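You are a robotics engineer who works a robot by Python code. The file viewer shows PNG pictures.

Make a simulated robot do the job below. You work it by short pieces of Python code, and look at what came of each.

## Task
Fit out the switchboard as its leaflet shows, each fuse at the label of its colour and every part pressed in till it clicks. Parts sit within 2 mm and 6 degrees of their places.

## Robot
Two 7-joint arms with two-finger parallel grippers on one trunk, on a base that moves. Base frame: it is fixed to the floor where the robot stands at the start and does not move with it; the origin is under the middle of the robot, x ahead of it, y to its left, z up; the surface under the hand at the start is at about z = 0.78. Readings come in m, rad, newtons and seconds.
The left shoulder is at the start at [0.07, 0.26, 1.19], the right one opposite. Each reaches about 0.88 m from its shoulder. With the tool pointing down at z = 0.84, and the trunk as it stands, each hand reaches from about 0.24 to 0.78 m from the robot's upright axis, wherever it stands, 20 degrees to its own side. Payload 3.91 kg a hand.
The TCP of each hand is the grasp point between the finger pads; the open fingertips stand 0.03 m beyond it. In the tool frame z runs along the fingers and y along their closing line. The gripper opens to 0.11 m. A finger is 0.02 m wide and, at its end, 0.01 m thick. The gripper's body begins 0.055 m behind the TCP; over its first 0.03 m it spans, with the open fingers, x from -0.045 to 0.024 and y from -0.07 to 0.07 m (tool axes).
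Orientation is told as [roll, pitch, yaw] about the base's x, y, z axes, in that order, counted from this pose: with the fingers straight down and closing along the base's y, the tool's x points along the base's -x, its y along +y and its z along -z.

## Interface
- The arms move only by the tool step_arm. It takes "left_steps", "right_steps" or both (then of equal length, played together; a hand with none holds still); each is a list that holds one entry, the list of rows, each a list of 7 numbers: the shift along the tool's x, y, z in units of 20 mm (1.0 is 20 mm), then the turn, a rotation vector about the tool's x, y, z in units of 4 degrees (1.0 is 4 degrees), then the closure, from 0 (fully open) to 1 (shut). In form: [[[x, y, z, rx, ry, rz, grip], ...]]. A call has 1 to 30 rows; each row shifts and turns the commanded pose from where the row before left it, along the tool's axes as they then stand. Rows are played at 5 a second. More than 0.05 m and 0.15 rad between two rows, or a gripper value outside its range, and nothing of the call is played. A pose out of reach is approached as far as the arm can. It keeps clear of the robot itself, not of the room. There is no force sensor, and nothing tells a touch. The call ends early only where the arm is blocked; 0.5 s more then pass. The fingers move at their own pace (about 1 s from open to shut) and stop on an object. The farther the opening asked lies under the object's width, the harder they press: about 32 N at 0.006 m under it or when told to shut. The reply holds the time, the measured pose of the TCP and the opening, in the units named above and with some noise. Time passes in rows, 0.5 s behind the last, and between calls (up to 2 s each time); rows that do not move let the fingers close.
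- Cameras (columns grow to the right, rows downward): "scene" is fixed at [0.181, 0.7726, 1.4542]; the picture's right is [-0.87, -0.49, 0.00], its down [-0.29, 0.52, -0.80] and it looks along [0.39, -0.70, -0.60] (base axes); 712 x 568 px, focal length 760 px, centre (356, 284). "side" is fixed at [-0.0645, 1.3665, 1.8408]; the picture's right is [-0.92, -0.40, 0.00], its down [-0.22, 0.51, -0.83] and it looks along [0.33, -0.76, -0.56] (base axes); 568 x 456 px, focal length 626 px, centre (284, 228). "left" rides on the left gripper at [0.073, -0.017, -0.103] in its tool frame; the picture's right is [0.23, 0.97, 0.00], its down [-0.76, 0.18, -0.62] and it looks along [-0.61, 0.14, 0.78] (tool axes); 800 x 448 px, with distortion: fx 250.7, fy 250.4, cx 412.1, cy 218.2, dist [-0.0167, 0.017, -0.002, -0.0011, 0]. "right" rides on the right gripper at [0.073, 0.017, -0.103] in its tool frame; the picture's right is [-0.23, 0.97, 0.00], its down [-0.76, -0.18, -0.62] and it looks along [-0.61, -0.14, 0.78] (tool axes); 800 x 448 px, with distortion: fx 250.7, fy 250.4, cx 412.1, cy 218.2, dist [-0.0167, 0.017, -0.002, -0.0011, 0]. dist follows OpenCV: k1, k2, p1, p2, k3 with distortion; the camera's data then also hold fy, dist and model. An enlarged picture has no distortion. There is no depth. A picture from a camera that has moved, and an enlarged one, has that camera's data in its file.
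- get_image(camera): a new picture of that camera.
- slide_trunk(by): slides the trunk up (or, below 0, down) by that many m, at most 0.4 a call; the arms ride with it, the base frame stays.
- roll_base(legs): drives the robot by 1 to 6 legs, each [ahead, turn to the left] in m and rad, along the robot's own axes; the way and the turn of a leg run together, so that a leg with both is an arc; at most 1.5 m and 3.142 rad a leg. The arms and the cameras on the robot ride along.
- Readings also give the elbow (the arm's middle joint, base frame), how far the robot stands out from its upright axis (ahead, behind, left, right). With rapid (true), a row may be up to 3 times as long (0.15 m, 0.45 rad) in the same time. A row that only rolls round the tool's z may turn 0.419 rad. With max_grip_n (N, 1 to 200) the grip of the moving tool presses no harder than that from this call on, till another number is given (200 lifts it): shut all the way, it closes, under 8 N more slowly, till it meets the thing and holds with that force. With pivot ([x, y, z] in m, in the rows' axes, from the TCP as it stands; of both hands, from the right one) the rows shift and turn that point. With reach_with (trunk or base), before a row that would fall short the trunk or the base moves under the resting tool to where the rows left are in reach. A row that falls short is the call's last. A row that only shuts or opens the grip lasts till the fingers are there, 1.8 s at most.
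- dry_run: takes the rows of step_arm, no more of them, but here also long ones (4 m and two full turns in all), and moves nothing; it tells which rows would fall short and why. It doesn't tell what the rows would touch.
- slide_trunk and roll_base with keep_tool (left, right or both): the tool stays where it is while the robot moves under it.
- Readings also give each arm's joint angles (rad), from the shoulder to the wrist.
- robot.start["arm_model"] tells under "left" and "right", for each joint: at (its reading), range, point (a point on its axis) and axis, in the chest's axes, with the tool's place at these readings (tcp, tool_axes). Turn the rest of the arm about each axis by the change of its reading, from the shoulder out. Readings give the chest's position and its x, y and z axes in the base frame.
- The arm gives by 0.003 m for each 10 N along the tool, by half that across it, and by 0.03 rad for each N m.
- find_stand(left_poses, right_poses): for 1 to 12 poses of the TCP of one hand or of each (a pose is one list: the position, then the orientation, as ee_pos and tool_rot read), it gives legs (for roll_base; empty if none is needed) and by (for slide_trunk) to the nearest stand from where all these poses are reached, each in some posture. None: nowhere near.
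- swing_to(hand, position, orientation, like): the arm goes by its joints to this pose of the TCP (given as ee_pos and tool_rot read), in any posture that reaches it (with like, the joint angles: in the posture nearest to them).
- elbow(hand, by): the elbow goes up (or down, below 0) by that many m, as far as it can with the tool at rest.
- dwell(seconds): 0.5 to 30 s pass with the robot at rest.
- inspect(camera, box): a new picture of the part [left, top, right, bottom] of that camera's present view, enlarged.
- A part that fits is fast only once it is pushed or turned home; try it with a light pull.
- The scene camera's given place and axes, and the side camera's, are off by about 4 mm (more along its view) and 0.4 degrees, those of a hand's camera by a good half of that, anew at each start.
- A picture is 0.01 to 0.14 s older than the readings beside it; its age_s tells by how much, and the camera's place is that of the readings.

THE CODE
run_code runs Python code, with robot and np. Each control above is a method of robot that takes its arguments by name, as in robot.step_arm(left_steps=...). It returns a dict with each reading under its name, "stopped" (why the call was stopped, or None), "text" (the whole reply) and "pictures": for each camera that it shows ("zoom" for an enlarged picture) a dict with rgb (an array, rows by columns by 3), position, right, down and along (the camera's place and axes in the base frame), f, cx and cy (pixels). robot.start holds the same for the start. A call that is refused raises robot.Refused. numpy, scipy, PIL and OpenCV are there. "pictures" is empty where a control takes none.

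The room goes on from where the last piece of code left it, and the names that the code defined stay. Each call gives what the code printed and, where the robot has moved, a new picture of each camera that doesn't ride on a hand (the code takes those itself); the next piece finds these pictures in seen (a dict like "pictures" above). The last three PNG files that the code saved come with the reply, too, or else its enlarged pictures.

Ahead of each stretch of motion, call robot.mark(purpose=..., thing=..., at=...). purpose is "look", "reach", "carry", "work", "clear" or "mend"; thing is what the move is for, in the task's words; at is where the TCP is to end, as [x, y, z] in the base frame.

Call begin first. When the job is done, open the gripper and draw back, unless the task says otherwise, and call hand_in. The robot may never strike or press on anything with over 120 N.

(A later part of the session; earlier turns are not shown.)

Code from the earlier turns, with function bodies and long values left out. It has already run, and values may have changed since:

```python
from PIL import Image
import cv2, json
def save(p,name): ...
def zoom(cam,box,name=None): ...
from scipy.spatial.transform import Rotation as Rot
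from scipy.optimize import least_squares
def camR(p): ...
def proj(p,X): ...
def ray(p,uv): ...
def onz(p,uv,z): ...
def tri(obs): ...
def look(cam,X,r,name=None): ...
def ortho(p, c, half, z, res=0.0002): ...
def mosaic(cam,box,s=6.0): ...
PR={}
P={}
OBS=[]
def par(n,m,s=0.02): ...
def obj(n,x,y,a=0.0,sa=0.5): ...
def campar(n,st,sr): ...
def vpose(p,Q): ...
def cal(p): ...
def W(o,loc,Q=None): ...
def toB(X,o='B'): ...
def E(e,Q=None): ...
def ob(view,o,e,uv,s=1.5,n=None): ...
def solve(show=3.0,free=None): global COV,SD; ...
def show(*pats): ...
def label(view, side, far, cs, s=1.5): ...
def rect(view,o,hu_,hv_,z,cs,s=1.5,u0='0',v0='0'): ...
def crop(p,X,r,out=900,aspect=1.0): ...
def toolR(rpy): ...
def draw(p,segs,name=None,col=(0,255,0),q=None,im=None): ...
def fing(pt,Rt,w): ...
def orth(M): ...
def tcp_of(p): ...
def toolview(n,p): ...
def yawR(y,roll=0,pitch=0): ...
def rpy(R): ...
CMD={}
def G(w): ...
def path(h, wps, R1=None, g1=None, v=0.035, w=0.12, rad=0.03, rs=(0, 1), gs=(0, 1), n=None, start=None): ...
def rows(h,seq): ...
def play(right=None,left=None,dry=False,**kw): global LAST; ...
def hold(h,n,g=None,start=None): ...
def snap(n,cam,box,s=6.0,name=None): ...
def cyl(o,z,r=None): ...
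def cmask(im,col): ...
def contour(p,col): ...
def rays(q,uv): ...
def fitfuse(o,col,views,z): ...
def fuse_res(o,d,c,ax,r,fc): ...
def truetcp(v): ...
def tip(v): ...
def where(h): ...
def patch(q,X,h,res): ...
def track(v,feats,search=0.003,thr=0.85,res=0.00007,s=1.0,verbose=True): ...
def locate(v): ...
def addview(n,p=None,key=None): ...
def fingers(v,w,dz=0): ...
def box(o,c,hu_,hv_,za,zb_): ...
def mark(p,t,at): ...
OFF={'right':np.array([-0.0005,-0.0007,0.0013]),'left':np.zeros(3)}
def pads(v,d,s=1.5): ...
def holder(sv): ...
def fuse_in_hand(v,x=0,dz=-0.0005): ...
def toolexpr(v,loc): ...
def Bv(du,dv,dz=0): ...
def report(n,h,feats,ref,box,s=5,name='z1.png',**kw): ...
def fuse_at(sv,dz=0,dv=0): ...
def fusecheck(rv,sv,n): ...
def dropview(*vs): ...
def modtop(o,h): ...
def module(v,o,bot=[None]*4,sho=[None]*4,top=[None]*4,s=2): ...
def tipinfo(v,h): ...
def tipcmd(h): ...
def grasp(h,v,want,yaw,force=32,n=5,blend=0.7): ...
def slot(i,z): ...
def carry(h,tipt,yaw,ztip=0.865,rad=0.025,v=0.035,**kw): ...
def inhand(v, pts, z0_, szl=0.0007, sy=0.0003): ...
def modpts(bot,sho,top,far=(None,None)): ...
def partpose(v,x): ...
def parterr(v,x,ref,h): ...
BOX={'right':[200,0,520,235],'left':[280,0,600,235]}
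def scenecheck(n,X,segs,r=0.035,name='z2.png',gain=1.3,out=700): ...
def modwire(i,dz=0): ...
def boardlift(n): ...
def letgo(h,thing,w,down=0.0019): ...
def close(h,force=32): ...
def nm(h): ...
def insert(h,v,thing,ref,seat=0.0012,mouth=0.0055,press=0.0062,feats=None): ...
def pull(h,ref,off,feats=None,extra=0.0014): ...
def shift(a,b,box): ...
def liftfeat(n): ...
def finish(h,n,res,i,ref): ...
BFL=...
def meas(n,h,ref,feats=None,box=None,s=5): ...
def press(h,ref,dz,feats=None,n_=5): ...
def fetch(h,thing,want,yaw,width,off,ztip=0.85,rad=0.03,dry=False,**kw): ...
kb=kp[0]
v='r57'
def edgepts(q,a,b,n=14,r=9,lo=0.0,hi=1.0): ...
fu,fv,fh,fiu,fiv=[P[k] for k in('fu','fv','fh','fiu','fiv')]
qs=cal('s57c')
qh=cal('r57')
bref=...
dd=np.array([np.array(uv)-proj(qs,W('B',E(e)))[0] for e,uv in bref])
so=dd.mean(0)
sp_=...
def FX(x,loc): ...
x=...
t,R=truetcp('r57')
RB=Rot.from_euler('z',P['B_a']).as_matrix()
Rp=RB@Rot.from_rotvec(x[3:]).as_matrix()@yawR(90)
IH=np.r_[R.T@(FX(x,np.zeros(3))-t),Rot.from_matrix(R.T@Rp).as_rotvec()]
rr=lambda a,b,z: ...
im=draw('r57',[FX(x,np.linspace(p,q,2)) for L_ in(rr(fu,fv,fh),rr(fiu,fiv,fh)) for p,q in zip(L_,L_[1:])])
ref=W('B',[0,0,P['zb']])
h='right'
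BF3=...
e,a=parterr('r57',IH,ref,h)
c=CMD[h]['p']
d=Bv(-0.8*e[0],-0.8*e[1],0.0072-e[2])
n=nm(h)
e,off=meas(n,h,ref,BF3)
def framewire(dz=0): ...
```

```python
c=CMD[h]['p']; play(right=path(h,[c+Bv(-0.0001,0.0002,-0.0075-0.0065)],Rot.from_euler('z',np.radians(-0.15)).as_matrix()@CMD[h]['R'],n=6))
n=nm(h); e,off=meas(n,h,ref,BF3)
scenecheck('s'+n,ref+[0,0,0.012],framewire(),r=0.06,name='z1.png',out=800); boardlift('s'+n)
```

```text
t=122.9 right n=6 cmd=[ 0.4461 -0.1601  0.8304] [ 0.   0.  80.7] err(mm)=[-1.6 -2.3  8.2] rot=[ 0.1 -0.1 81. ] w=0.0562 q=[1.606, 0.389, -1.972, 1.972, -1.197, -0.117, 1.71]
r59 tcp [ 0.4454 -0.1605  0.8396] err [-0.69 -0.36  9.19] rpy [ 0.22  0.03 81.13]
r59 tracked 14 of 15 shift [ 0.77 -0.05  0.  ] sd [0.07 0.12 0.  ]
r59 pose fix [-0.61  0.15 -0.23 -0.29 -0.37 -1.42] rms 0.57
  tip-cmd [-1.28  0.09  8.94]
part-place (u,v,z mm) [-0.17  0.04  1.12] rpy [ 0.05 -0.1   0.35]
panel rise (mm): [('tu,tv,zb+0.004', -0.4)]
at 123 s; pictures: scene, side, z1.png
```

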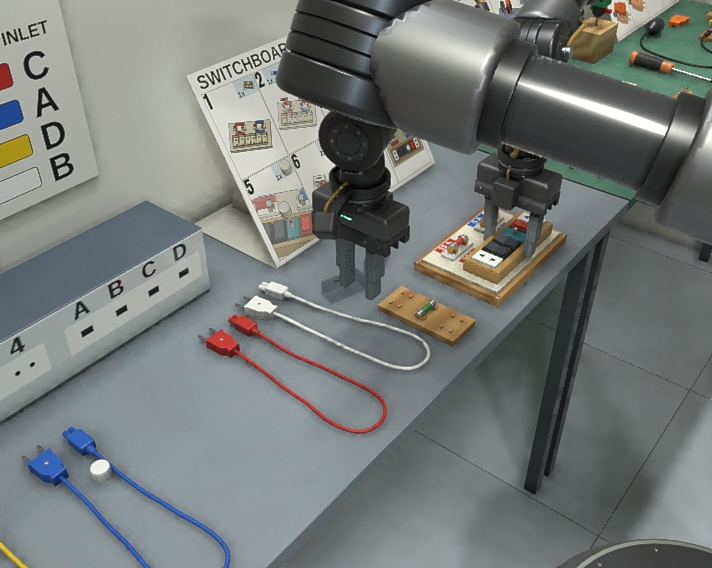

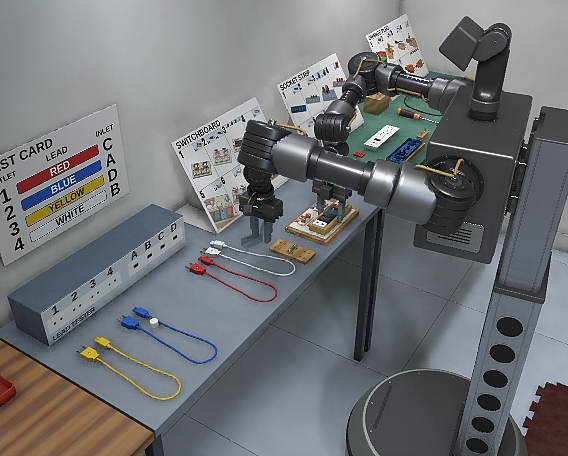

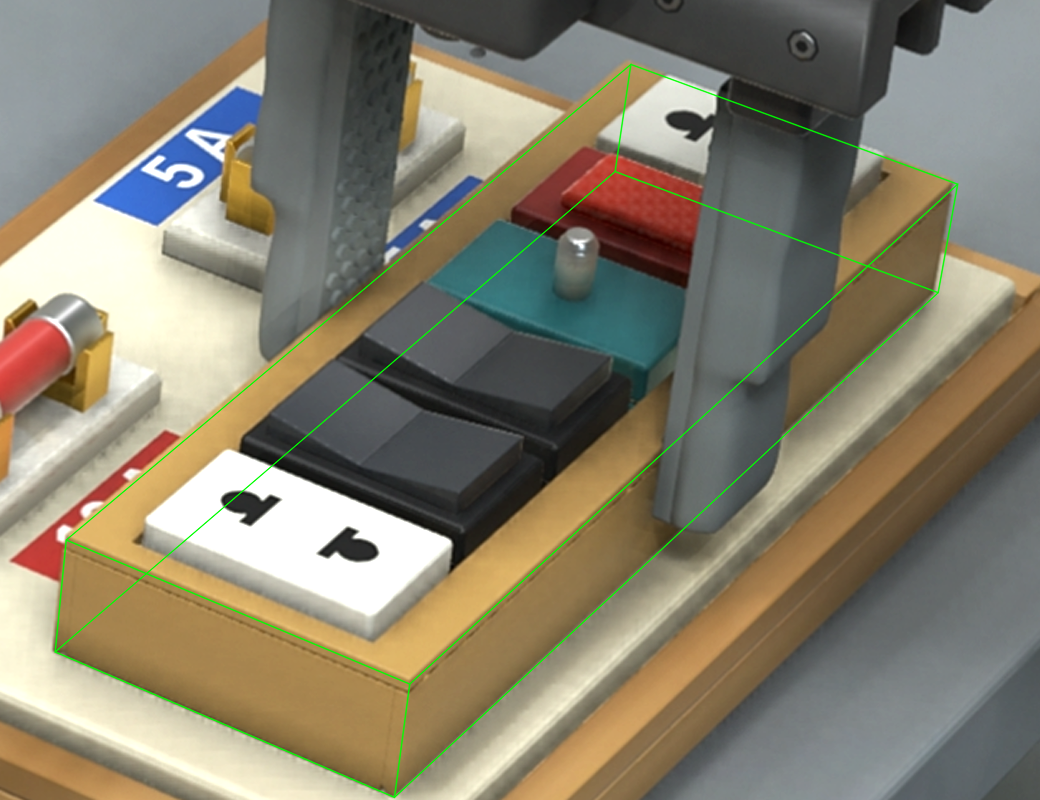

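```python
c=CMD[h]['p']; play(right=path(h,[c+[0,0,0.00894+0.0009]],n=3)); n=nm(h); e,off=meas(n,h,ref,BF3)
scenecheck('s'+n,ref+[0,0,0.012],framewire(),r=0.06,name='z1.png',out=500); boardlift('s'+n); dropview(n,'r58','r59')
ya=np.degrees(P['B_a']); L_=[dict(p=np.array(p),R=yawR(y),g=0.7) for p,y in [([kb[0],kb[1],0.88],ya-90),([kb[0],kb[1],0.817],ya-90),([0.55,0.1,0.9],ya-90),(slot(2,0.86),ya-90),(W('C2',[0,0,0.82]),np.degrees(P['C2_a'])-90),(W('B',E('hu,hv,0.835')),ya-90),(W('C1',[0,0,0.82]),np.degrees(P['C1_a'])-90),(W('B',E('hu,-hv,0.835')),ya-90)]]
print(robot.dry_run(left_steps=[rows('left',L_[:3])])['text'])
```

```text
t=123.9 right n=3 cmd=[ 0.4461 -0.1601  0.8402] [ 0.   0.  80.7] err(mm)=[-0.4 -1.4  0.5] rot=[ 0.1 -0.1 81. ] w=0.0562 q=[1.616, 0.386, -1.986, 1.979, -1.187, -0.113, 1.719]
r60 tcp [ 0.4463 -0.1605  0.8416] err [ 0.12 -0.34  1.4 ] rpy [ 0.06  0.1  80.93]
r60 tracked 7 of 15 shift [1.95 0.3  0.  ] sd [0.4  0.27 0.  ]
r60 pose fix [-1.4   0.14 -2.32  0.    0.18  0.56] rms 0.65
  tip-cmd [-1.18  0.05 -0.94]
part-place (u,v,z mm) [-0.05  0.    1.08] rpy [-0.08 -0.04  0.25]
panel rise (mm): [('tu,tv,zb+0.004', 1.0)]
left hand would fall short: row 2 (row 2: joint 3 at its end (1 is at the shoulder); short by 0.042 m and 0.0 rad; another posture of the arm reaches the last pose; with reach_with the robot looks for a place from which the rows are in reach)
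at 124 s; pictures: scene, side, z1.png
```

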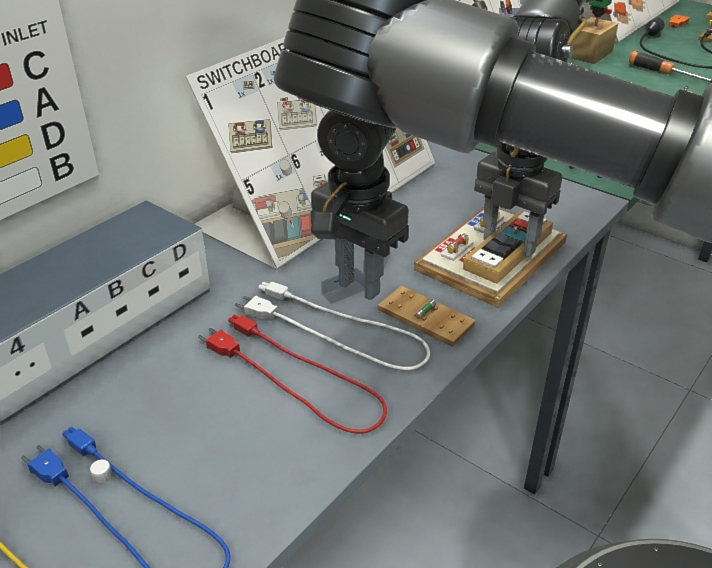

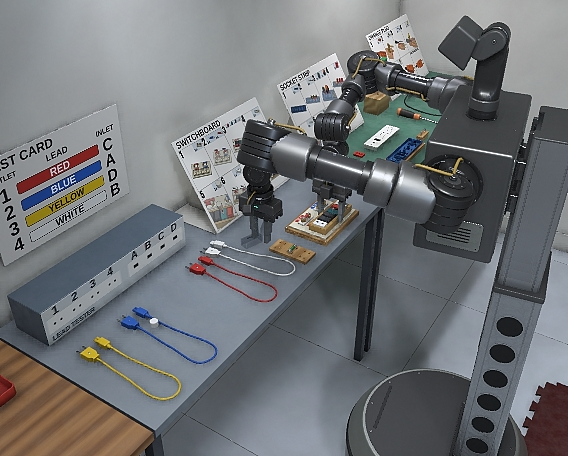

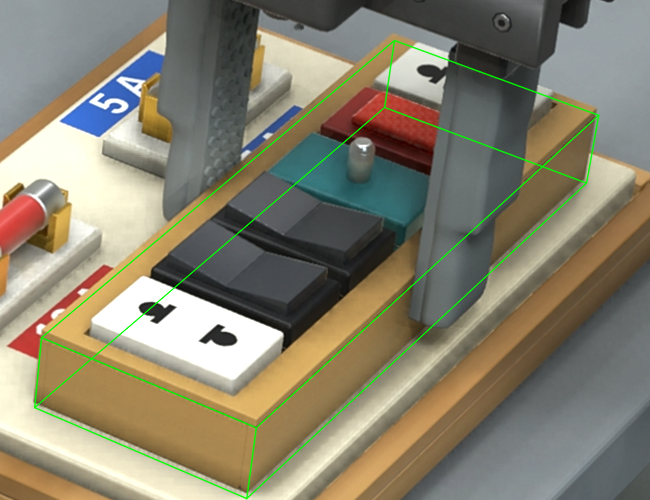

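```python
letgo('right','frame',0.067,down=0.0022)
c=CMD['right']['p']; wp=np.array([0.47,-0.37,0.95]); mark('clear','frame',wp)
play(right=path('right',[[c[0],c[1],0.905],wp],rad=0.03))
print(LAST['chest position'],LAST['left_elbow'],LAST['left_joint angles'])
def dr(h,L): return robot.dry_run(**{h+'_steps':[rows(h,L)]})['text']
print(dr('left',L_[:2]))
print(robot.find_stand(left_poses=[list(map(float,np.r_[x['p'],0,0,np.radians(rpy(x['R'])[2])])) for x in L_])['text'])
```

```text
t=124.8 right n=3 cmd=[ 0.4461 -0.1601  0.838 ] [ 0.   0.  80.7] err(mm)=[ 0.4 -1.8  0.7] rot=[ 0.1 -0.1 81. ] w=0.0672 q=[1.613, 0.386, -1.986, 1.976, -1.185, -0.117, 1.714]
t=127.2 right n=10 cmd=[ 0.47 -0.37  0.95] [ 0.   0.  80.7] err(mm)=[-1.  -0.6  0.5] rot=[ 0.1 -0.1 81. ] w=0.0672 q=[1.979, 0.894, -2.1, 1.988, -1.283, 0.152, 1.204]
[0.0011, -0.0005, 1.1906] [0.4412, 0.3084, 1.2603] [1.794, 0.192, -2.063, 1.576, -1.11, 0.22, 1.222]
left hand would fall short: row 2 (row 2: joint 3 at its end (1 is at the shoulder); short by 0.042 m and 0.0 rad; another posture of the arm reaches the last pose; with reach_with the robot looks for a place from which the rows are in reach)
legs: [[0.075, 0.0], [0.0, -0.262]]
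by: 0.0
at 127 s; pictures: scene, side
```

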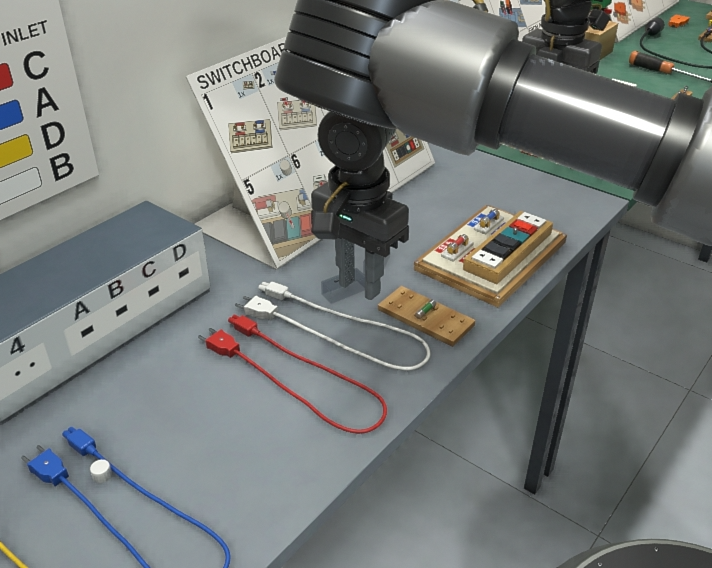

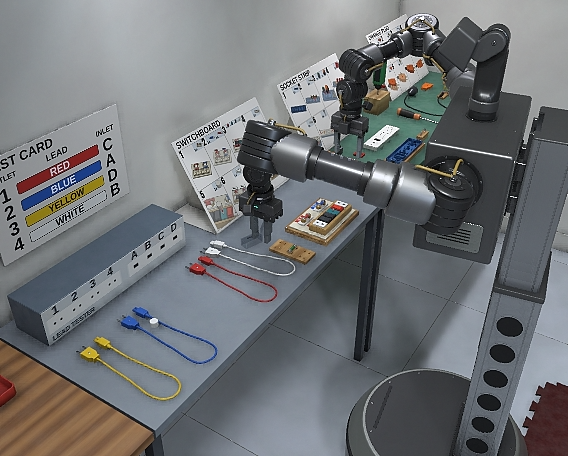

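```python
AM=robot.start['arm_model']
def fk(h,q,chest=np.array([0,0,1.19])):
    m=AM[h]; R=np.eye(3); t=np.zeros(3); pts=[]
    for i in range(7):
        a=np.array(m['axis'][i]); a/=np.linalg.norm(a); p=np.array(m['point'][i]); pts.append(R@p+t+chest); Ri=Rot.from_rotvec(a*(q[i]-m['at'][i])).as_matrix()
        t=t+R@(p-Ri@p); R=R@Ri
    return R@np.array(m['tcp'])+t+chest,R@np.array(m['tool_axes']).T,pts
def ik(h,p,Rw,q0,chest=np.array([0,0,1.19]),wq=0.002):
    rg=np.array(AM[h]['range'])
    def f(q):
        t,R,_=fk(h,q,chest); return np.r_[t-p,0.2*Rot.from_matrix(Rw.T@R).as_rotvec(),wq*(q-q0)]
    s=least_squares(f,np.clip(q0,rg[:,0]+.011,rg[:,1]-.011),bounds=(rg[:,0]+.01,rg[:,1]-.01)); return s.x,np.linalg.norm(s.fun[:6])
q0=np.array(LAST['left_joint angles']); print(fk('left',q0)[0],LAST['left_ee_pos'])
for nme,x in zip(['knob hover','knob','mid','dimmer','C2','red','C1','blue'],L_):
    q,e=ik('left',x['p'],x['R'],q0); print(nme,q.round(2),round(e*1000,1),fk('left',q)[2][3].round(2))
for dz in(0,-0.04,-0.08):
    q,e=ik('left',L_[1]['p'],L_[1]['R'],q0,np.array([0,0,1.19+dz])); print(dz,q.round(2),round(e*1000,1))
h='left'; c=CMD[h]['p']
for pitch in(0,-5,-10):
    R1=Rot.from_euler('y',np.radians(pitch)).as_matrix()@yawR(ya-90); tg=np.array([kb[0],kb[1],P['z0']+0.007])-R1[:,2]*0.03
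    sq=path(h,[[tg[0],tg[1],0.88],tg],R1,v=0.03); print(pitch,dr(h,sq))
```

```text
[0.5476 0.1106 0.9017] [0.5474, 0.1108, 0.9025]
knob hover [ 1.59  0.29 -2.56  0.43 -1.03  0.86  0.22] 2.0 [0.44 0.35 1.17]
knob [ 1.46  0.28 -2.56  0.35 -0.9   0.85  0.29] 5.7 [0.43 0.35 1.12]
mid [ 1.79  0.16 -2.06  1.54 -1.12  0.23  1.22] 0.0 [0.44 0.29 1.26]
dimmer [ 1.43 -0.39 -1.61  1.11 -1.45 -0.13  1.33] 19.0 [0.4  0.09 1.14]
C2 [ 1.62 -0.23 -2.41  0.87 -0.88  0.55  0.81] 0.1 [0.43 0.15 1.19]
red [ 1.42 -0.39 -1.69  0.81 -1.41 -0.05  1.05] 4.9 [0.4  0.09 1.14]
C1 [ 1.57 -0.39 -2.4   0.69 -0.92  0.59  1.53] 10.4 [0.41 0.1  1.17]
blue [ 1.35 -0.39 -1.57  0.92 -1.3  -0.21  1.1 ] 52.3 [0.4  0.09 1.12]
0 [ 1.46  0.28 -2.56  0.35 -0.9   0.85  0.29] 5.7
-0.04 [ 1.54  0.29 -2.56  0.4  -0.99  0.86  0.25] 2.8
-0.08 [ 1.63  0.3  -2.56  0.45 -1.06  0.87  0.21] 1.8
0 left hand would fall short: row 15 (row 15: joint 3 at its end (1 is at the shoulder); short by 0.024 m and 0.0 rad; another posture of the arm reaches the last pose; with reach_with the robot looks for a place from which the rows are in reach)
-5 every row is in reach
-10 every row is in reach
at 127 s; pictures: scene, side
```

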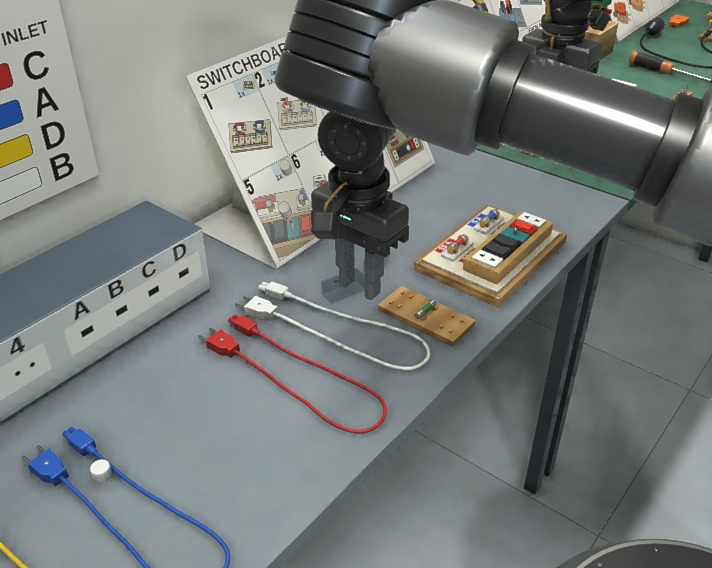

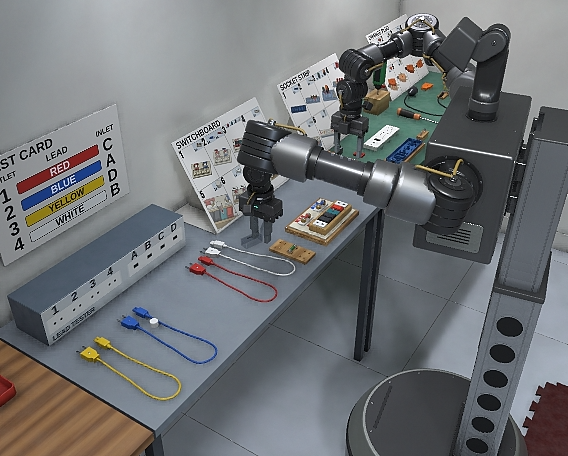

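```python
def leanR(yaw,lean): return Rot.from_euler('z',np.radians(yaw)).as_matrix()@Rot.from_euler('y',np.radians(-lean)).as_matrix()@np.diag([-1.,1,-1])
tipk=np.array([kb[0],kb[1],P['z0']+0.008]); tipd=slot(2,P['zb']+0.0335)
for lean in(10,15,20):
    for nme,tp,yaw in(('knob',tipk,0),('knob',tipk,10),('dim',tipd,-70),('dim',tipd,-85),('dim',tipd,-99)):
        R1=leanR(yaw,lean); q,e=ik('left',tp-R1[:,2]*0.03,R1,q0); print(lean,nme,yaw,q.round(2),round(e*1000,1))
qr=np.array(LAST['right_joint angles'])
for nme,p,y in(('C1',W('C1',[0,0,0.82]),np.degrees(P['C1_a'])+90),('C2',W('C2',[0,0,0.82]),np.degrees(P['C2_a'])+90)):
    q,e=ik('right',p,yawR(y),qr); print(nme,q.round(2),round(e*1000,1)); print(dr('right',path('right',[p+[0,0,0.07],p],yawR(y))))
# knob size
q=cal('scene0b'); c_=crop('scene0b',kb-[0,0,0.006],0.018,600); c2_=crop('left0',kb-[0,0,0.006],0.018,600)
t_=np.linspace(0,2*np.pi,60)
def ring(c,r,z): return np.stack([c[0]+r*np.cos(t_),c[1]+r*np.sin(t_),np.full(60,z)],1)
Image.fromarray(np.hstack([draw(x,[ring(kb,0.01,P['z0']),ring(kb,0.01,P['z0']+0.0128)]) for x in(c_,c2_)])).save('z1.png')
```

```text
10 knob 0 [ 1.49  0.52 -1.98  0.72 -1.03  0.23  1.88] 0.0
10 knob 10 [ 1.48  0.52 -1.94  0.71 -1.07  0.18  2.04] 0.0
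10 dim -70 [ 1.59 -0.36 -1.85  1.32 -1.14  0.01  2.04] 0.0
10 dim -85 [ 1.6  -0.35 -1.88  1.3  -1.09  0.08  1.77] 0.0
10 dim -99 [ 1.63 -0.36 -1.92  1.28 -1.05  0.17  1.53] 0.0
15 knob 0 [ 1.48  0.63 -1.92  0.93 -0.96  0.09  1.94] 0.0
15 knob 10 [ 1.48  0.62 -1.89  0.93 -0.99  0.03  2.12] 0.0
15 dim -70 [ 1.57 -0.29 -1.84  1.43 -1.08 -0.09  2.06] 0.0
15 dim -85 [ 1.58 -0.28 -1.86  1.4  -1.03  0.01  1.78] 0.0
15 dim -99 [ 1.6  -0.29 -1.9   1.35 -0.99  0.12  1.52] 0.0
20 knob 0 [ 1.47  0.71 -1.9   1.07 -0.87 -0.02  1.99] 0.0
20 knob 10 [ 1.47  0.69 -1.88  1.08 -0.92 -0.09  2.17] 0.0
20 dim -70 [ 1.54 -0.23 -1.82  1.52 -1.02 -0.19  2.06] 0.0
20 dim -85 [ 1.55 -0.21 -1.84  1.48 -0.96 -0.06  1.77] 0.0
20 dim -99 [ 1.57 -0.22 -1.87  1.41 -0.92  0.07  1.5 ] 0.0
C1 [ 1.61 -0.09 -2.23  1.01 -1.01  0.37  0.96] 0.1
every row is in reach
C2 [ 1.55 -0.37 -2.45  0.63 -0.94  0.66  1.71] 0.2
right hand would fall short: row 14, 16, 17 (row 14: the arm would meet the other arm; short by 0.007 m and 0.0 rad; another posture of the arm reaches the last pose; with reach_with the robot looks for a place from which the rows are in reach)
at 127 s; pictures: scene, side, z1.png
```

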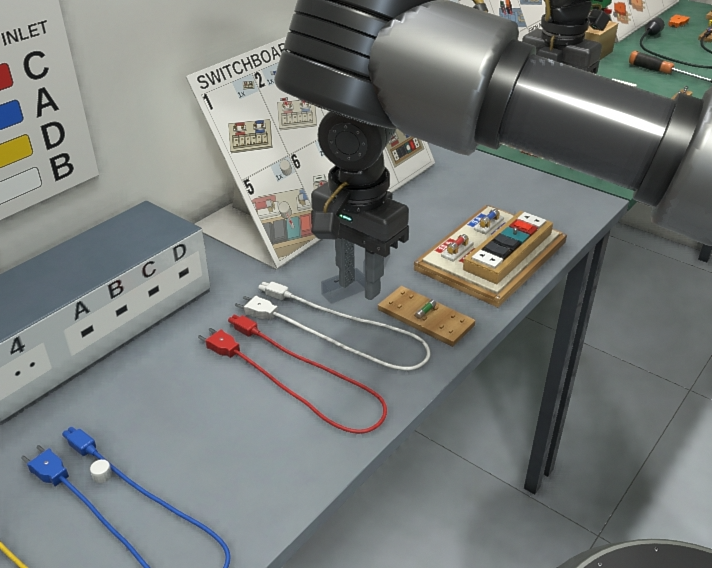

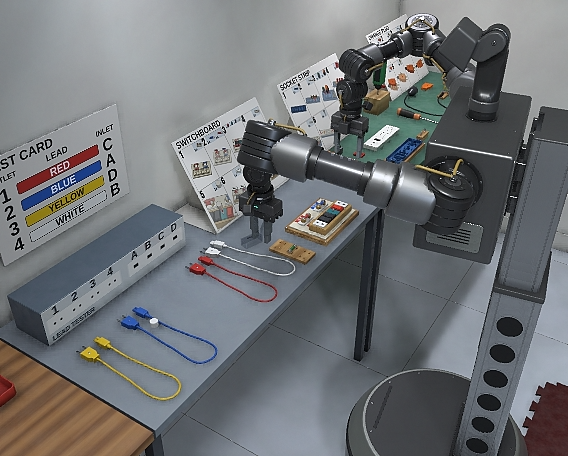

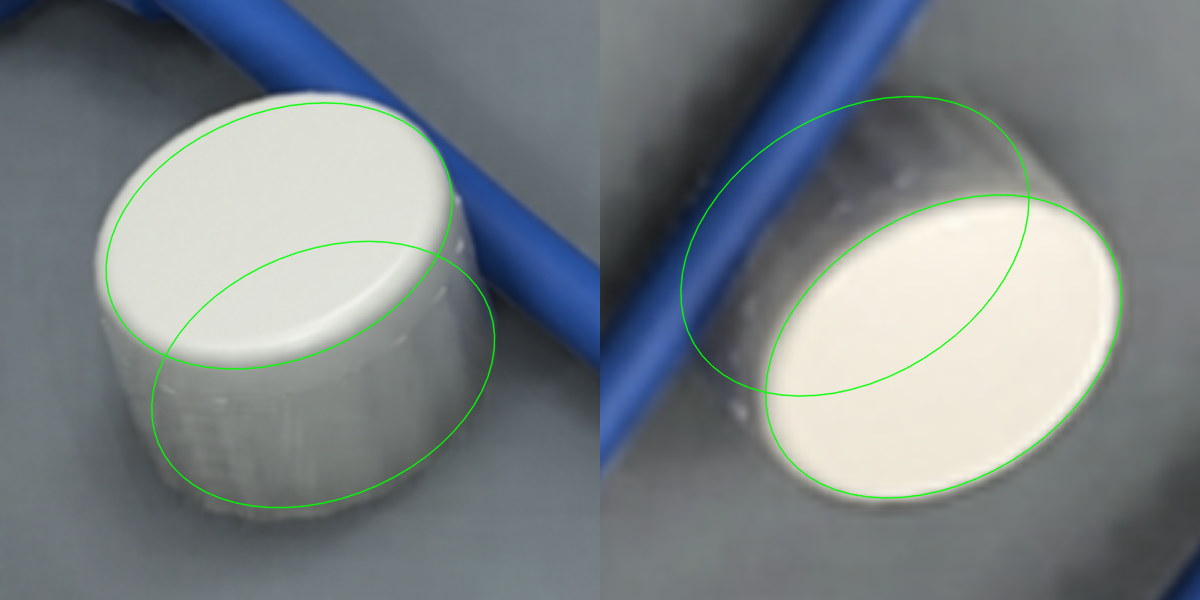

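```python
h='left'; LEAN=12; R1=leanR(-3,LEAN); OFF[h]=np.array([-0.0015,0.002,0.0015]); tp=np.array([kb[0],kb[1],P['z0']+0.025]); pc=tp-OFF[h]-R1[:,2]*P['fz']
sq=path(h,[[pc[0]-0.004,pc[1]-0.008,0.885],pc],R1,G(0.0265),rs=(0,0.88),rad=0.04,w=0.14); tx=dr(h,sq); print(tx,len(sq))
assert 'every row' in tx
mark('reach','knob',pc-[0,0,0.017]); play(left=sq)
n=nm(h); snap(n,h,[330,70,570,240],6,'z1.png'); print(n); t,R=tipinfo(n,h)
```

```text
every row is in reach 17
t=131.0 left n=17 cmd=[0.6845 0.4345 0.8337] [ -0. -12.  -3.] err(mm)=[-1.3  1.6  0.6] rot=[ -0.5 -12.2  -3.1] w=0.0268 q=[1.548, 0.588, -2.023, 0.867, -0.983, 0.222, 1.906]
l61 tcp [0.6836 0.4375 0.8342] err [-0.86  3.    0.5 ] rpy [ -0.5  -12.11  -3.06]
l61
tip [0.69  0.437 0.805] [ -0.5  -12.11  -3.06] tip-cmd [-0.69  2.86  0.63]
at 131 s; pictures: scene, side, z1.png
```

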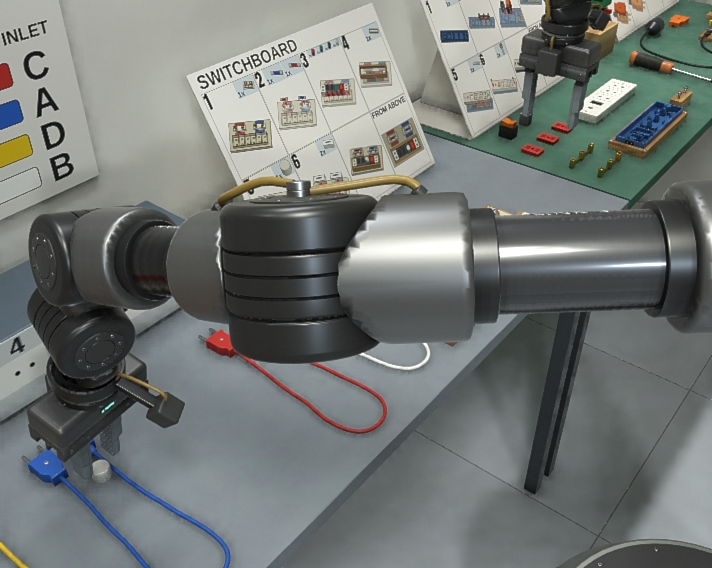

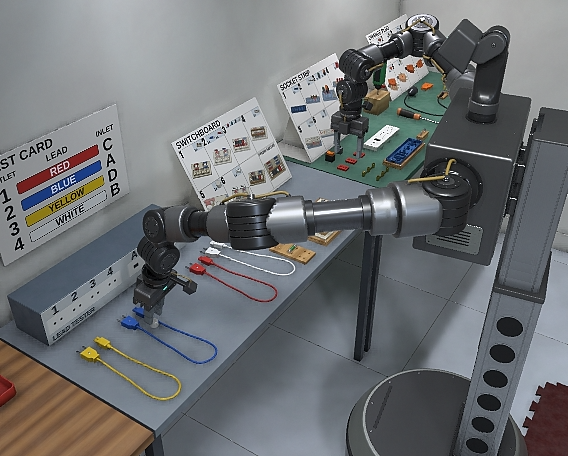

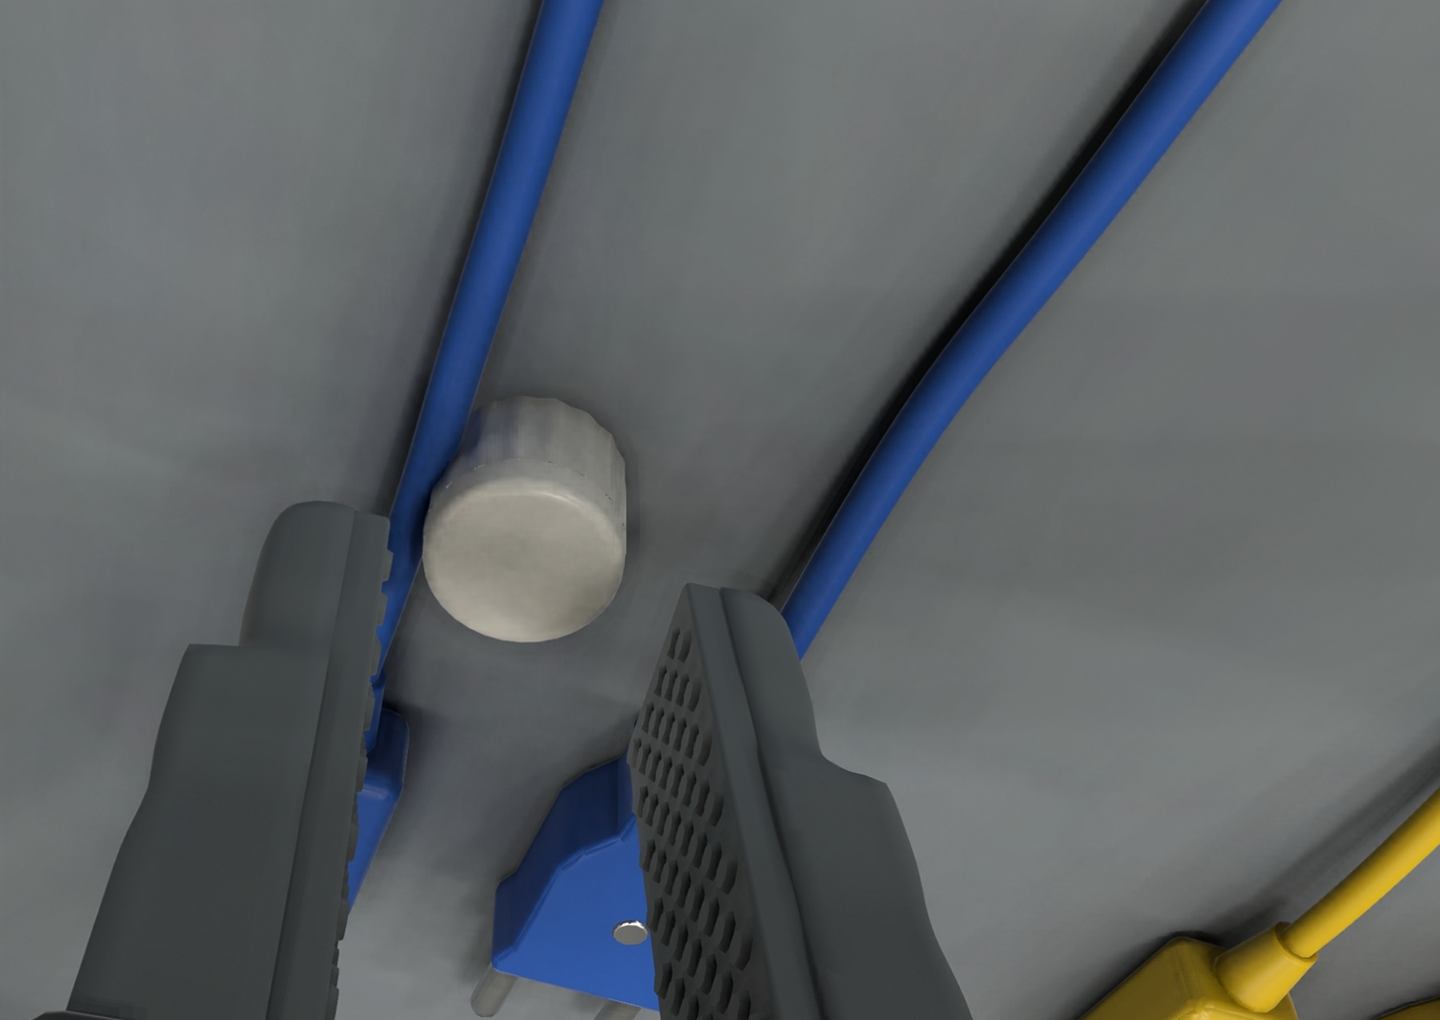

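```python
v='l61'; ob(v,'W','p1x,p1y,p1z',(630,932),1.5); locate(v)
def ringpts(q,c,r,z,a0,a1,n=16,sr=10,axis=None,U=None):
    out=[]
    U=np.eye(3) if U is None else U
    for a in np.radians(np.linspace(a0,a1,n)):
        f=lambda a:np.array(c)+U@np.array([r*np.cos(a),r*np.sin(a),z])
        e=edgepts(q,f(a),f(a+0.3),1,sr,0,0); out+=[(a,uv,nn) for s,uv,nn in e]
    return out
kx=np.array([kb[0],kb[1],0.0104,0.0102,0.0132])
qs_=[cal(k) for k in('l61','scene0b','left0')]
for it in range(3):
    obs=[]
    for q,sr,wt in zip(qs_,(14,9,4),(1,1,1)):
        az=np.degrees(np.arctan2(kb[1]-q['position'][1],kb[0]-q['position'][0]))
        obs+=[(q,1,)+o for o in ringpts(q,[kx[0],kx[1],P['z0']],kx[3],kx[4],az-70,az+70,12,sr if it==0 else 5)]
        if q is not qs_[2]: obs+=[(q,0,)+o for o in ringpts(q,[kx[0],kx[1],P['z0']],kx[2],0,az+180-(35 if q is qs_[0] else 60),az+180+60,10,sr if it==0 else 5)]
    def f(x): return np.array([(proj(q,[x[0]+x[2+top]*np.cos(a),x[1]+x[2+top]*np.sin(a),P['z0']+top*x[4]])[0]-uv)@nn for q,top,a,uv,nn in obs])
    s=least_squares(f,kx,x_scale=1e-3,loss='cauchy',f_scale=1.5); kx=s.x; print((1000*kx).round(2),len(obs),np.median(np.abs(s.fun)).round(2))
t,R=tipinfo(v,'left'); print('knob bottom - tip',1000*(np.r_[kx[:2],P['z0']]-t))
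snap('s61','scene',[45,420,160,510],6)
Image.fromarray(np.hstack([draw(crop(k,kb,0.025,700),[ring(kx,kx[2],P['z0']),ring(kx,kx[3],P['z0']+kx[4])]+fingers(v,0.0268)) for k in(v,'s61')])).save('z1.png')
```

```text
l61 pose fix [ 0.17 -1.01 -0.02 -0.09 -0.01 -0.14] rms 0.31
[689.91 436.21  11.17  10.07  13.05] 47 0.31
[689.82 436.11  11.05  10.14  13.08] 47 0.32
[689.84 436.12  11.08  10.11  13.07] 46 0.32
tip [0.6902 0.436  0.805 ] [ -0.51 -12.12  -3.07] tip-cmd [-0.52  1.85  0.61]
knob bottom - tip [ -0.3659   0.1026 -24.1104]
at 131 s; pictures: z1.png
```

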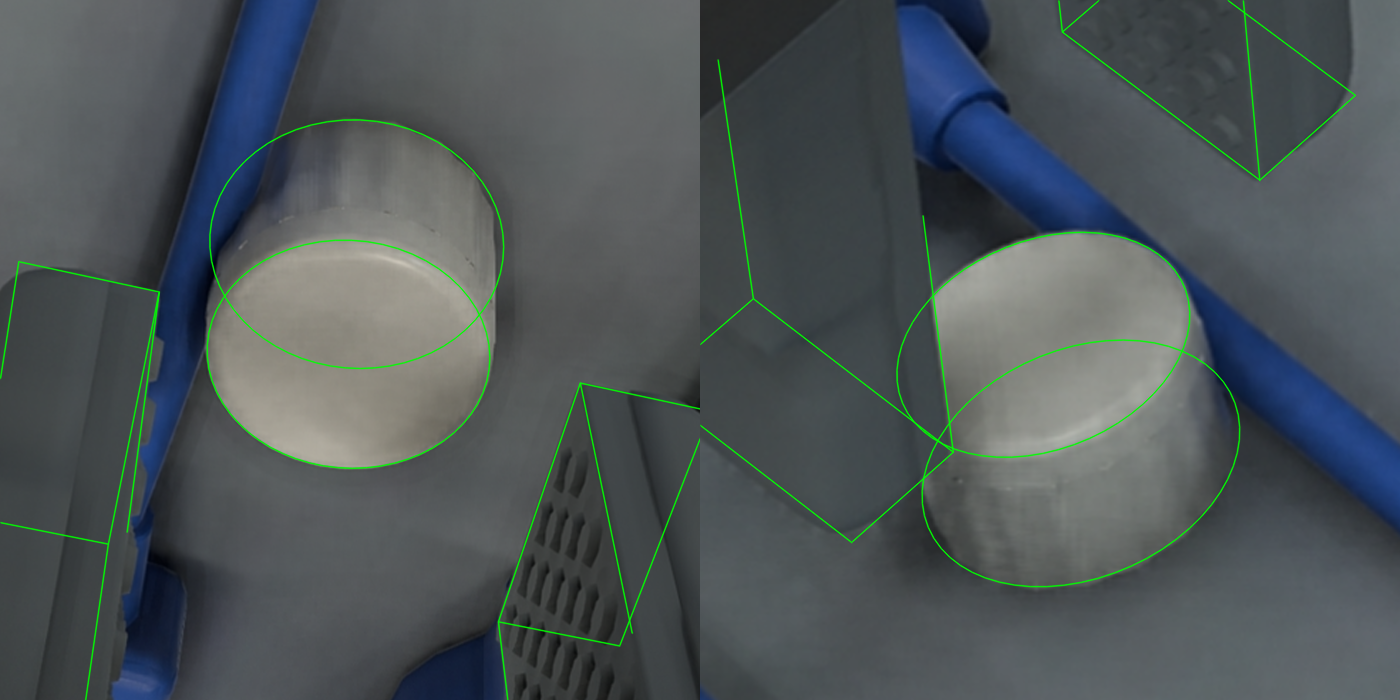

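```python
h='left'; c=CMD[h]['p']; sq=path(h,[c+[-0.0003,0.0001,-0.0169]],Rot.from_euler('x',np.radians(0.3)).as_matrix()@CMD[h]['R'],n=4); sq+=hold(h,1,start=sq[-1])+hold(h,1,g=1.0,start=sq[-1])
r=play(left=sq,max_grip_n=28)
n=nm(h); snap(n,h,[330,70,570,240],6); print(n); track(n,[('W','p1x,p1y,p1z','l61',0.003)],search=0.004); locate(n); t,R=tipinfo(n,h); print('knob bottom - tip',1000*(np.r_[kx[:2],P['z0']]-t))
snap('s62','scene',[45,420,160,510],6)
Image.fromarray(np.hstack([draw(crop(k,kb,0.025,700),[ring(kx,kx[2],P['z0']),ring(kx,kx[3],P['z0']+kx[4])]) for k in(n,'s62')])).save('z1.png')
```

```text
t=133.0 left n=6 cmd=[0.6842 0.4346 0.8168] [  0.3 -12.   -3.1] err(mm)=[-1.1  2.1  0.2] rot=[ -0.1 -12.   -3. ] w=0.0202 q=[1.511, 0.567, -2.025, 0.826, -0.963, 0.223, 1.895]
l62 tcp [0.6818 0.4376 0.8164] err [-2.43  2.95 -0.42] rpy [ -0.07 -11.72  -3.1 ]
l62
l62 tracked 0 of 1 shift None sd None
l62 pose fix [0. 0. 0. 0. 0. 0.] rms None
tip [0.688  0.4373 0.7872] [ -0.07 -11.72  -3.1 ] tip-cmd [-2.44  2.89 -0.32]
knob bottom - tip [ 1.8562 -1.1922 -6.2739]
at 133 s; pictures: scene, side, z1.png
```

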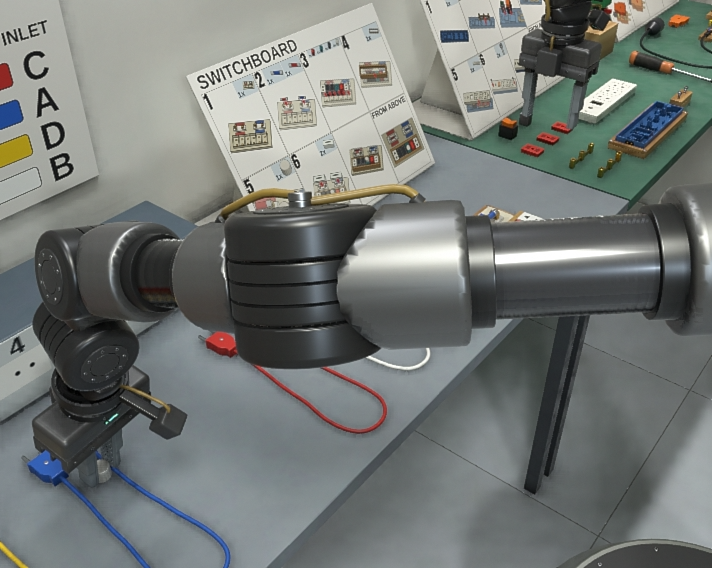

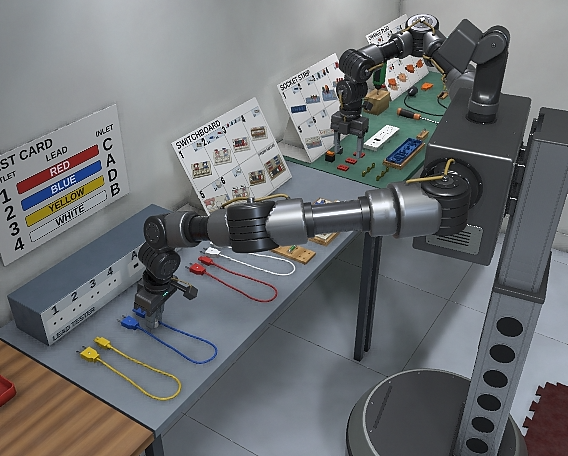

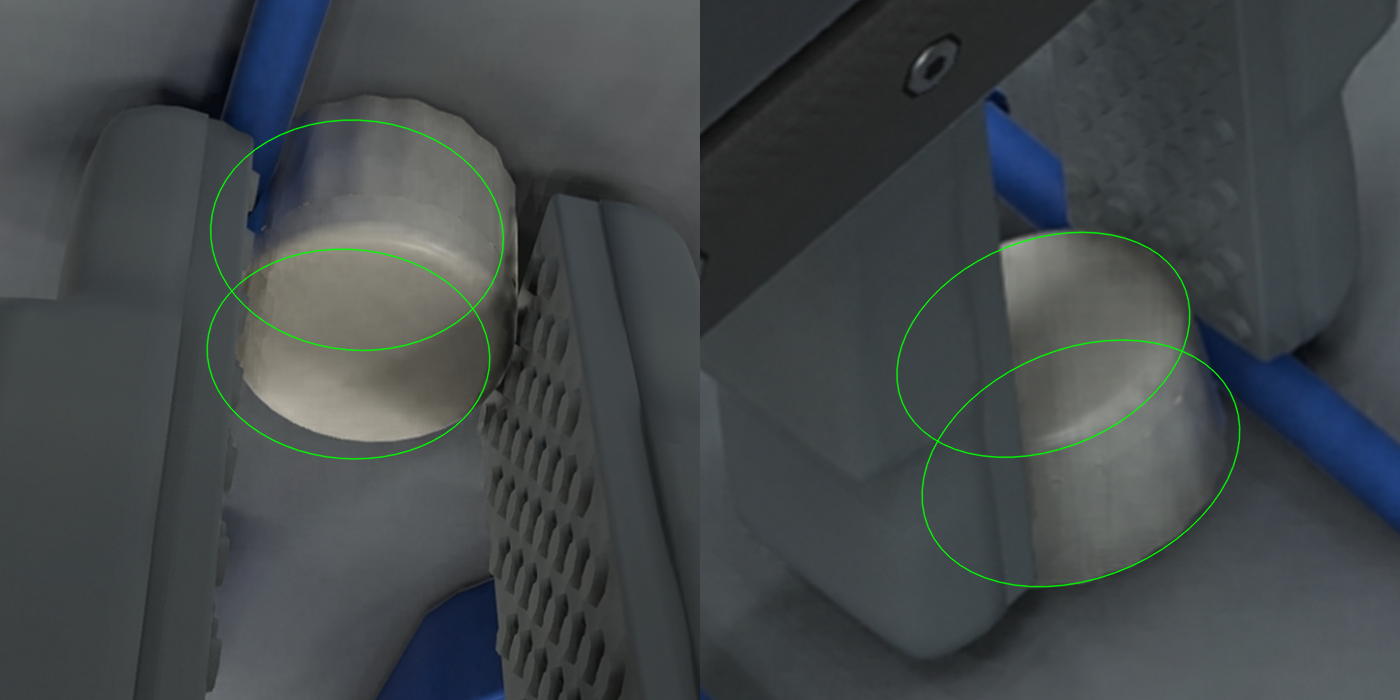

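```python
Rk=truetcp('l62')[1]; dropview('l62')
h='left'; SP=W('B',E('d2u,-0.5*pit+d2v,zb+d2z+sph')); c=CMD[h]['p']; Rz=Rot.from_euler('z',np.radians(-89)).as_matrix(); R1=Rz@CMD[h]['R']
OFF[h]=np.array([-0.001,0.002,0.003]); tgt=SP+[0,0,0.006+0.008]-OFF[h]-R1[:,2]*P['fz']; z=0.90
sq=path(h,[[c[0],c[1],z],[tgt[0],tgt[1],z],tgt],R1,rad=0.03,v=0.042,w=0.14,rs=(0.1,0.88)); tx=dr(h,sq); print(tx,len(sq)); assert 'every row' in tx
mark('carry','knob',tgt-[0,0,0.015]); play(left=sq)
n=nm(h); snap(n,h,[310,20,620,240],5,'z1.png'); print(n); track(n,BFL); locate(n); t,R=tipinfo(n,h)
```

```text
every row is in reach 22
t=137.8 left n=22 cmd=[ 0.4436 -0.1701  0.8752] [  0.3 -12.  -92.1] err(mm)=[-2.8  2.4  4. ] rot=[  0.5 -12.6 -92.4] w=0.0202 q=[1.648, -0.314, -1.885, 1.375, -1.031, 0.105, 1.686]
l63 tcp [ 0.441  -0.1674  0.8802] err [-2.58  2.74  4.97] rpy [  0.46 -12.64 -92.31]
l63
l63 tracked 4 of 17 shift [ 1.3 -0.8  0. ] sd [0.15 0.13 0.  ]
l63 pose fix [-0.86  0.4  -0.64  0.25  0.23 -0.47] rms 0.52
tip [ 0.4403 -0.1736  0.8505] [  0.45 -12.62 -92.33] tip-cmd [-3.28  2.69  4.53]
at 138 s; pictures: scene, side, z1.png
```

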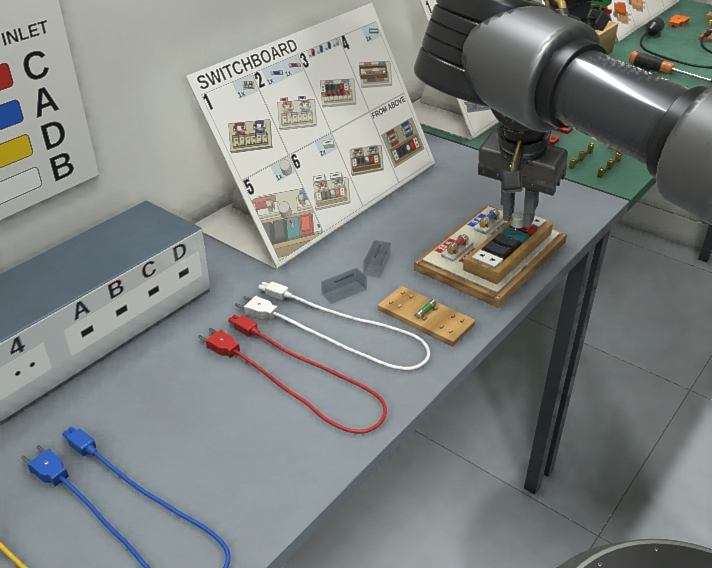

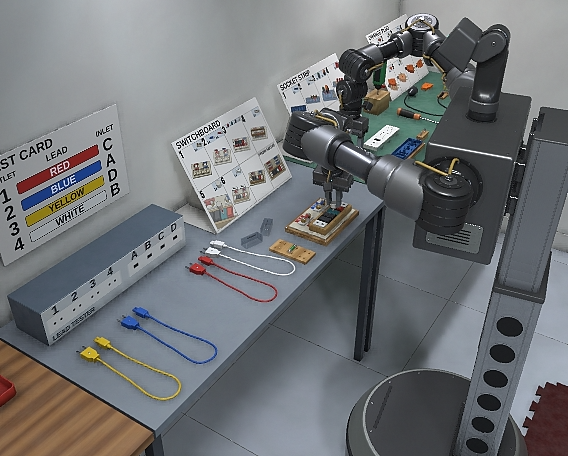

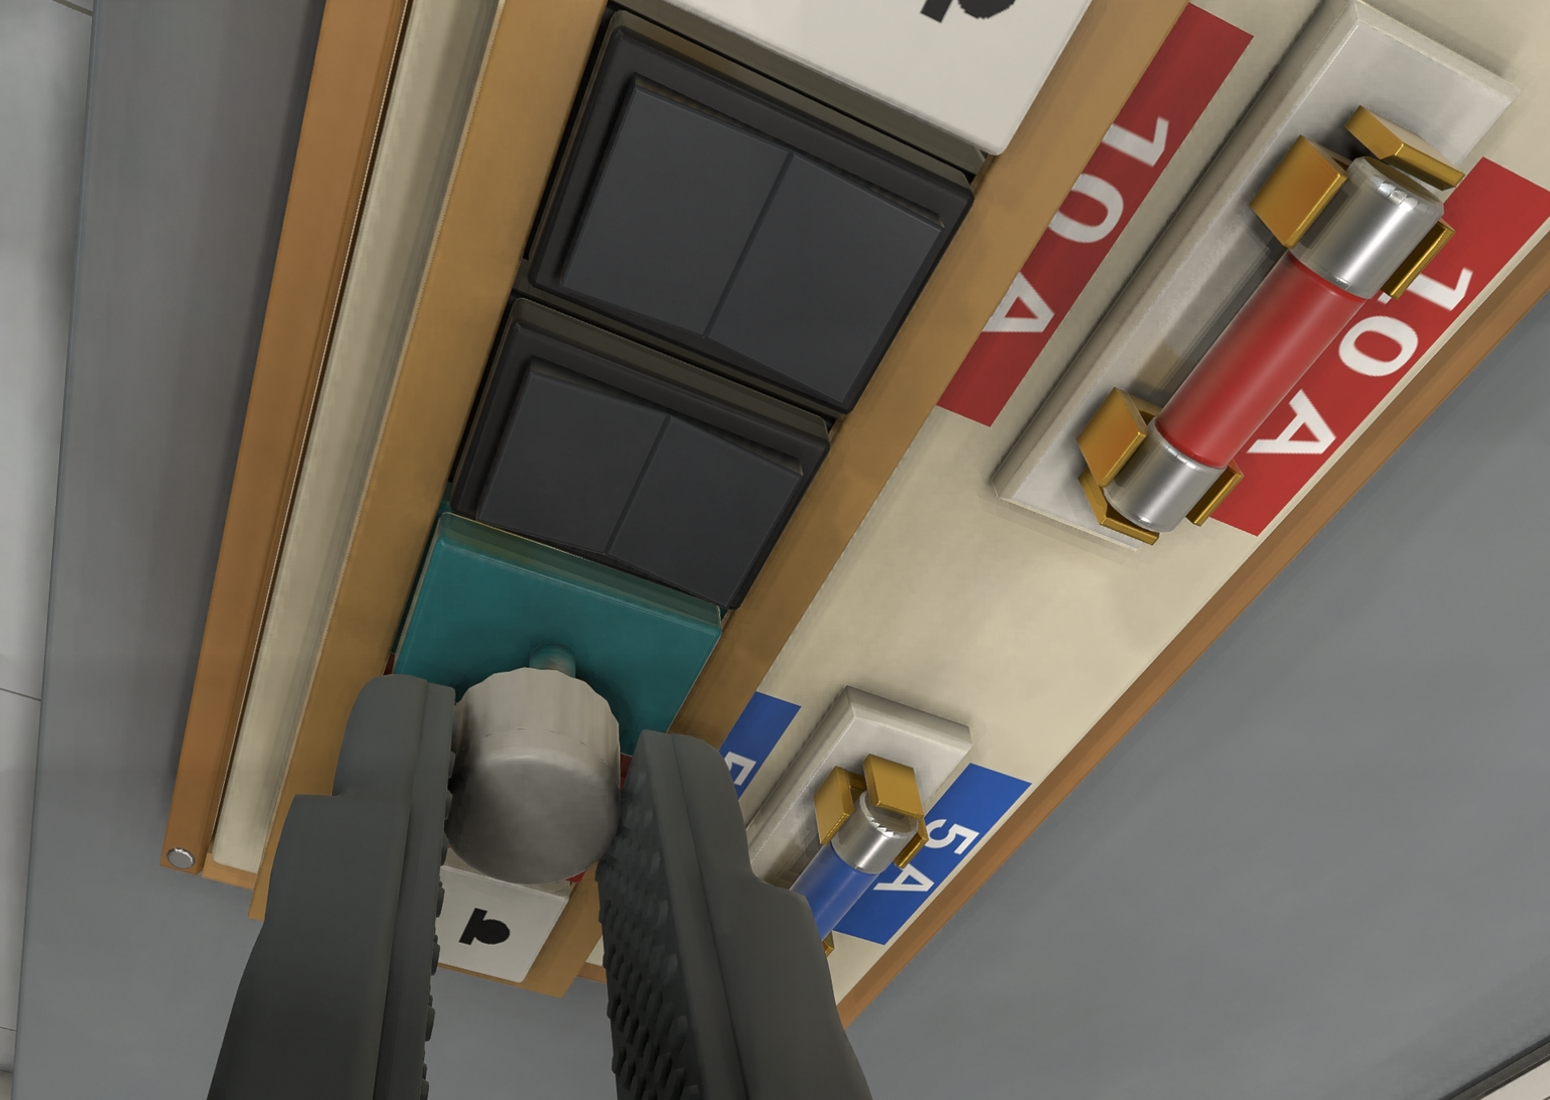

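```python
v='l63'; OBS[:]=[o for o in OBS if o['v']!=v]
label(v,1,-1,[(1254,37),(990,427),None,None]); label(v,1,1,[None,(1257,536),None,(1481,157)]); label(v,-1,-1,[(802,706),None,None,None]); label(v,-1,1,[(1032,783),(885,945),None,(971,763)])
rect(v,'B','mu2','mv2','zb+d2z+mh2',[None,(996,157),None,None],3,'0','2.5*pit'); rect(v,'B','mu2','mv2','zb+d2z+mh2',[(722,628),None,None,(437,530)],3,'0','-0.5*pit'); rect(v,'B','mu2','mv2','zb+d2z+mh2',[None,(522,984),None,None],3,'0','-2.5*pit')
for i in range(3): PR[f'l63_t{i}']=(0,0.0015); PR[f'l63_r{i}']=(0,0.002)
locate(v); t,R=tipinfo(v,'left'); SP=W('B',E('d2u,-0.5*pit+d2v,zb+d2z+sph'))
snap('s63','scene',[465,180,580,270],6); q=cal('s63')
U=R@Rk.T  # knob's axes now (upright at the grasp)
print('knob axis',toB(U[:,2]+W('B',[0,0,0]))[:2]*57.3)
K0=t+U@np.array([0.0003,0,-0.008]); print('knob bottom - spindle top',1000*(toB(K0)-toB(SP)))
def kn(K0): return [K0+ring([0,0],0.0104,0)@U.T,K0+ring([0,0],0.0101,0.0138)@U.T]
sp=[ring(SP,0.0027,SP[2]-0.001),ring(SP,0.0027,P['zb']+P['d2z']+P['mh2'])]
addview('s63c',crop('s63',SP+[0,0,0.006],0.022,800),'s63'); addview('l63c',crop(v,SP+[0,0,0.006],0.022,800),v)
Image.fromarray(np.hstack([draw(k,sp,col=(255,0,255),im=draw(k,kn(K0))) for k in('l63c','s63c')])).save('z1.png')
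```

```text
l63 pose fix [-0.88  0.35 -0.5   1.83  1.21 -1.55] rms 0.93
tip [ 0.4402 -0.1736  0.8506] [  0.39 -12.53 -92.38] tip-cmd [-3.34  2.69  4.66]
knob axis [-0.5434  0.7526]
knob bottom - spindle top [-2.2901 -0.0976  7.6657]
at 138 s; pictures: z1.png
```

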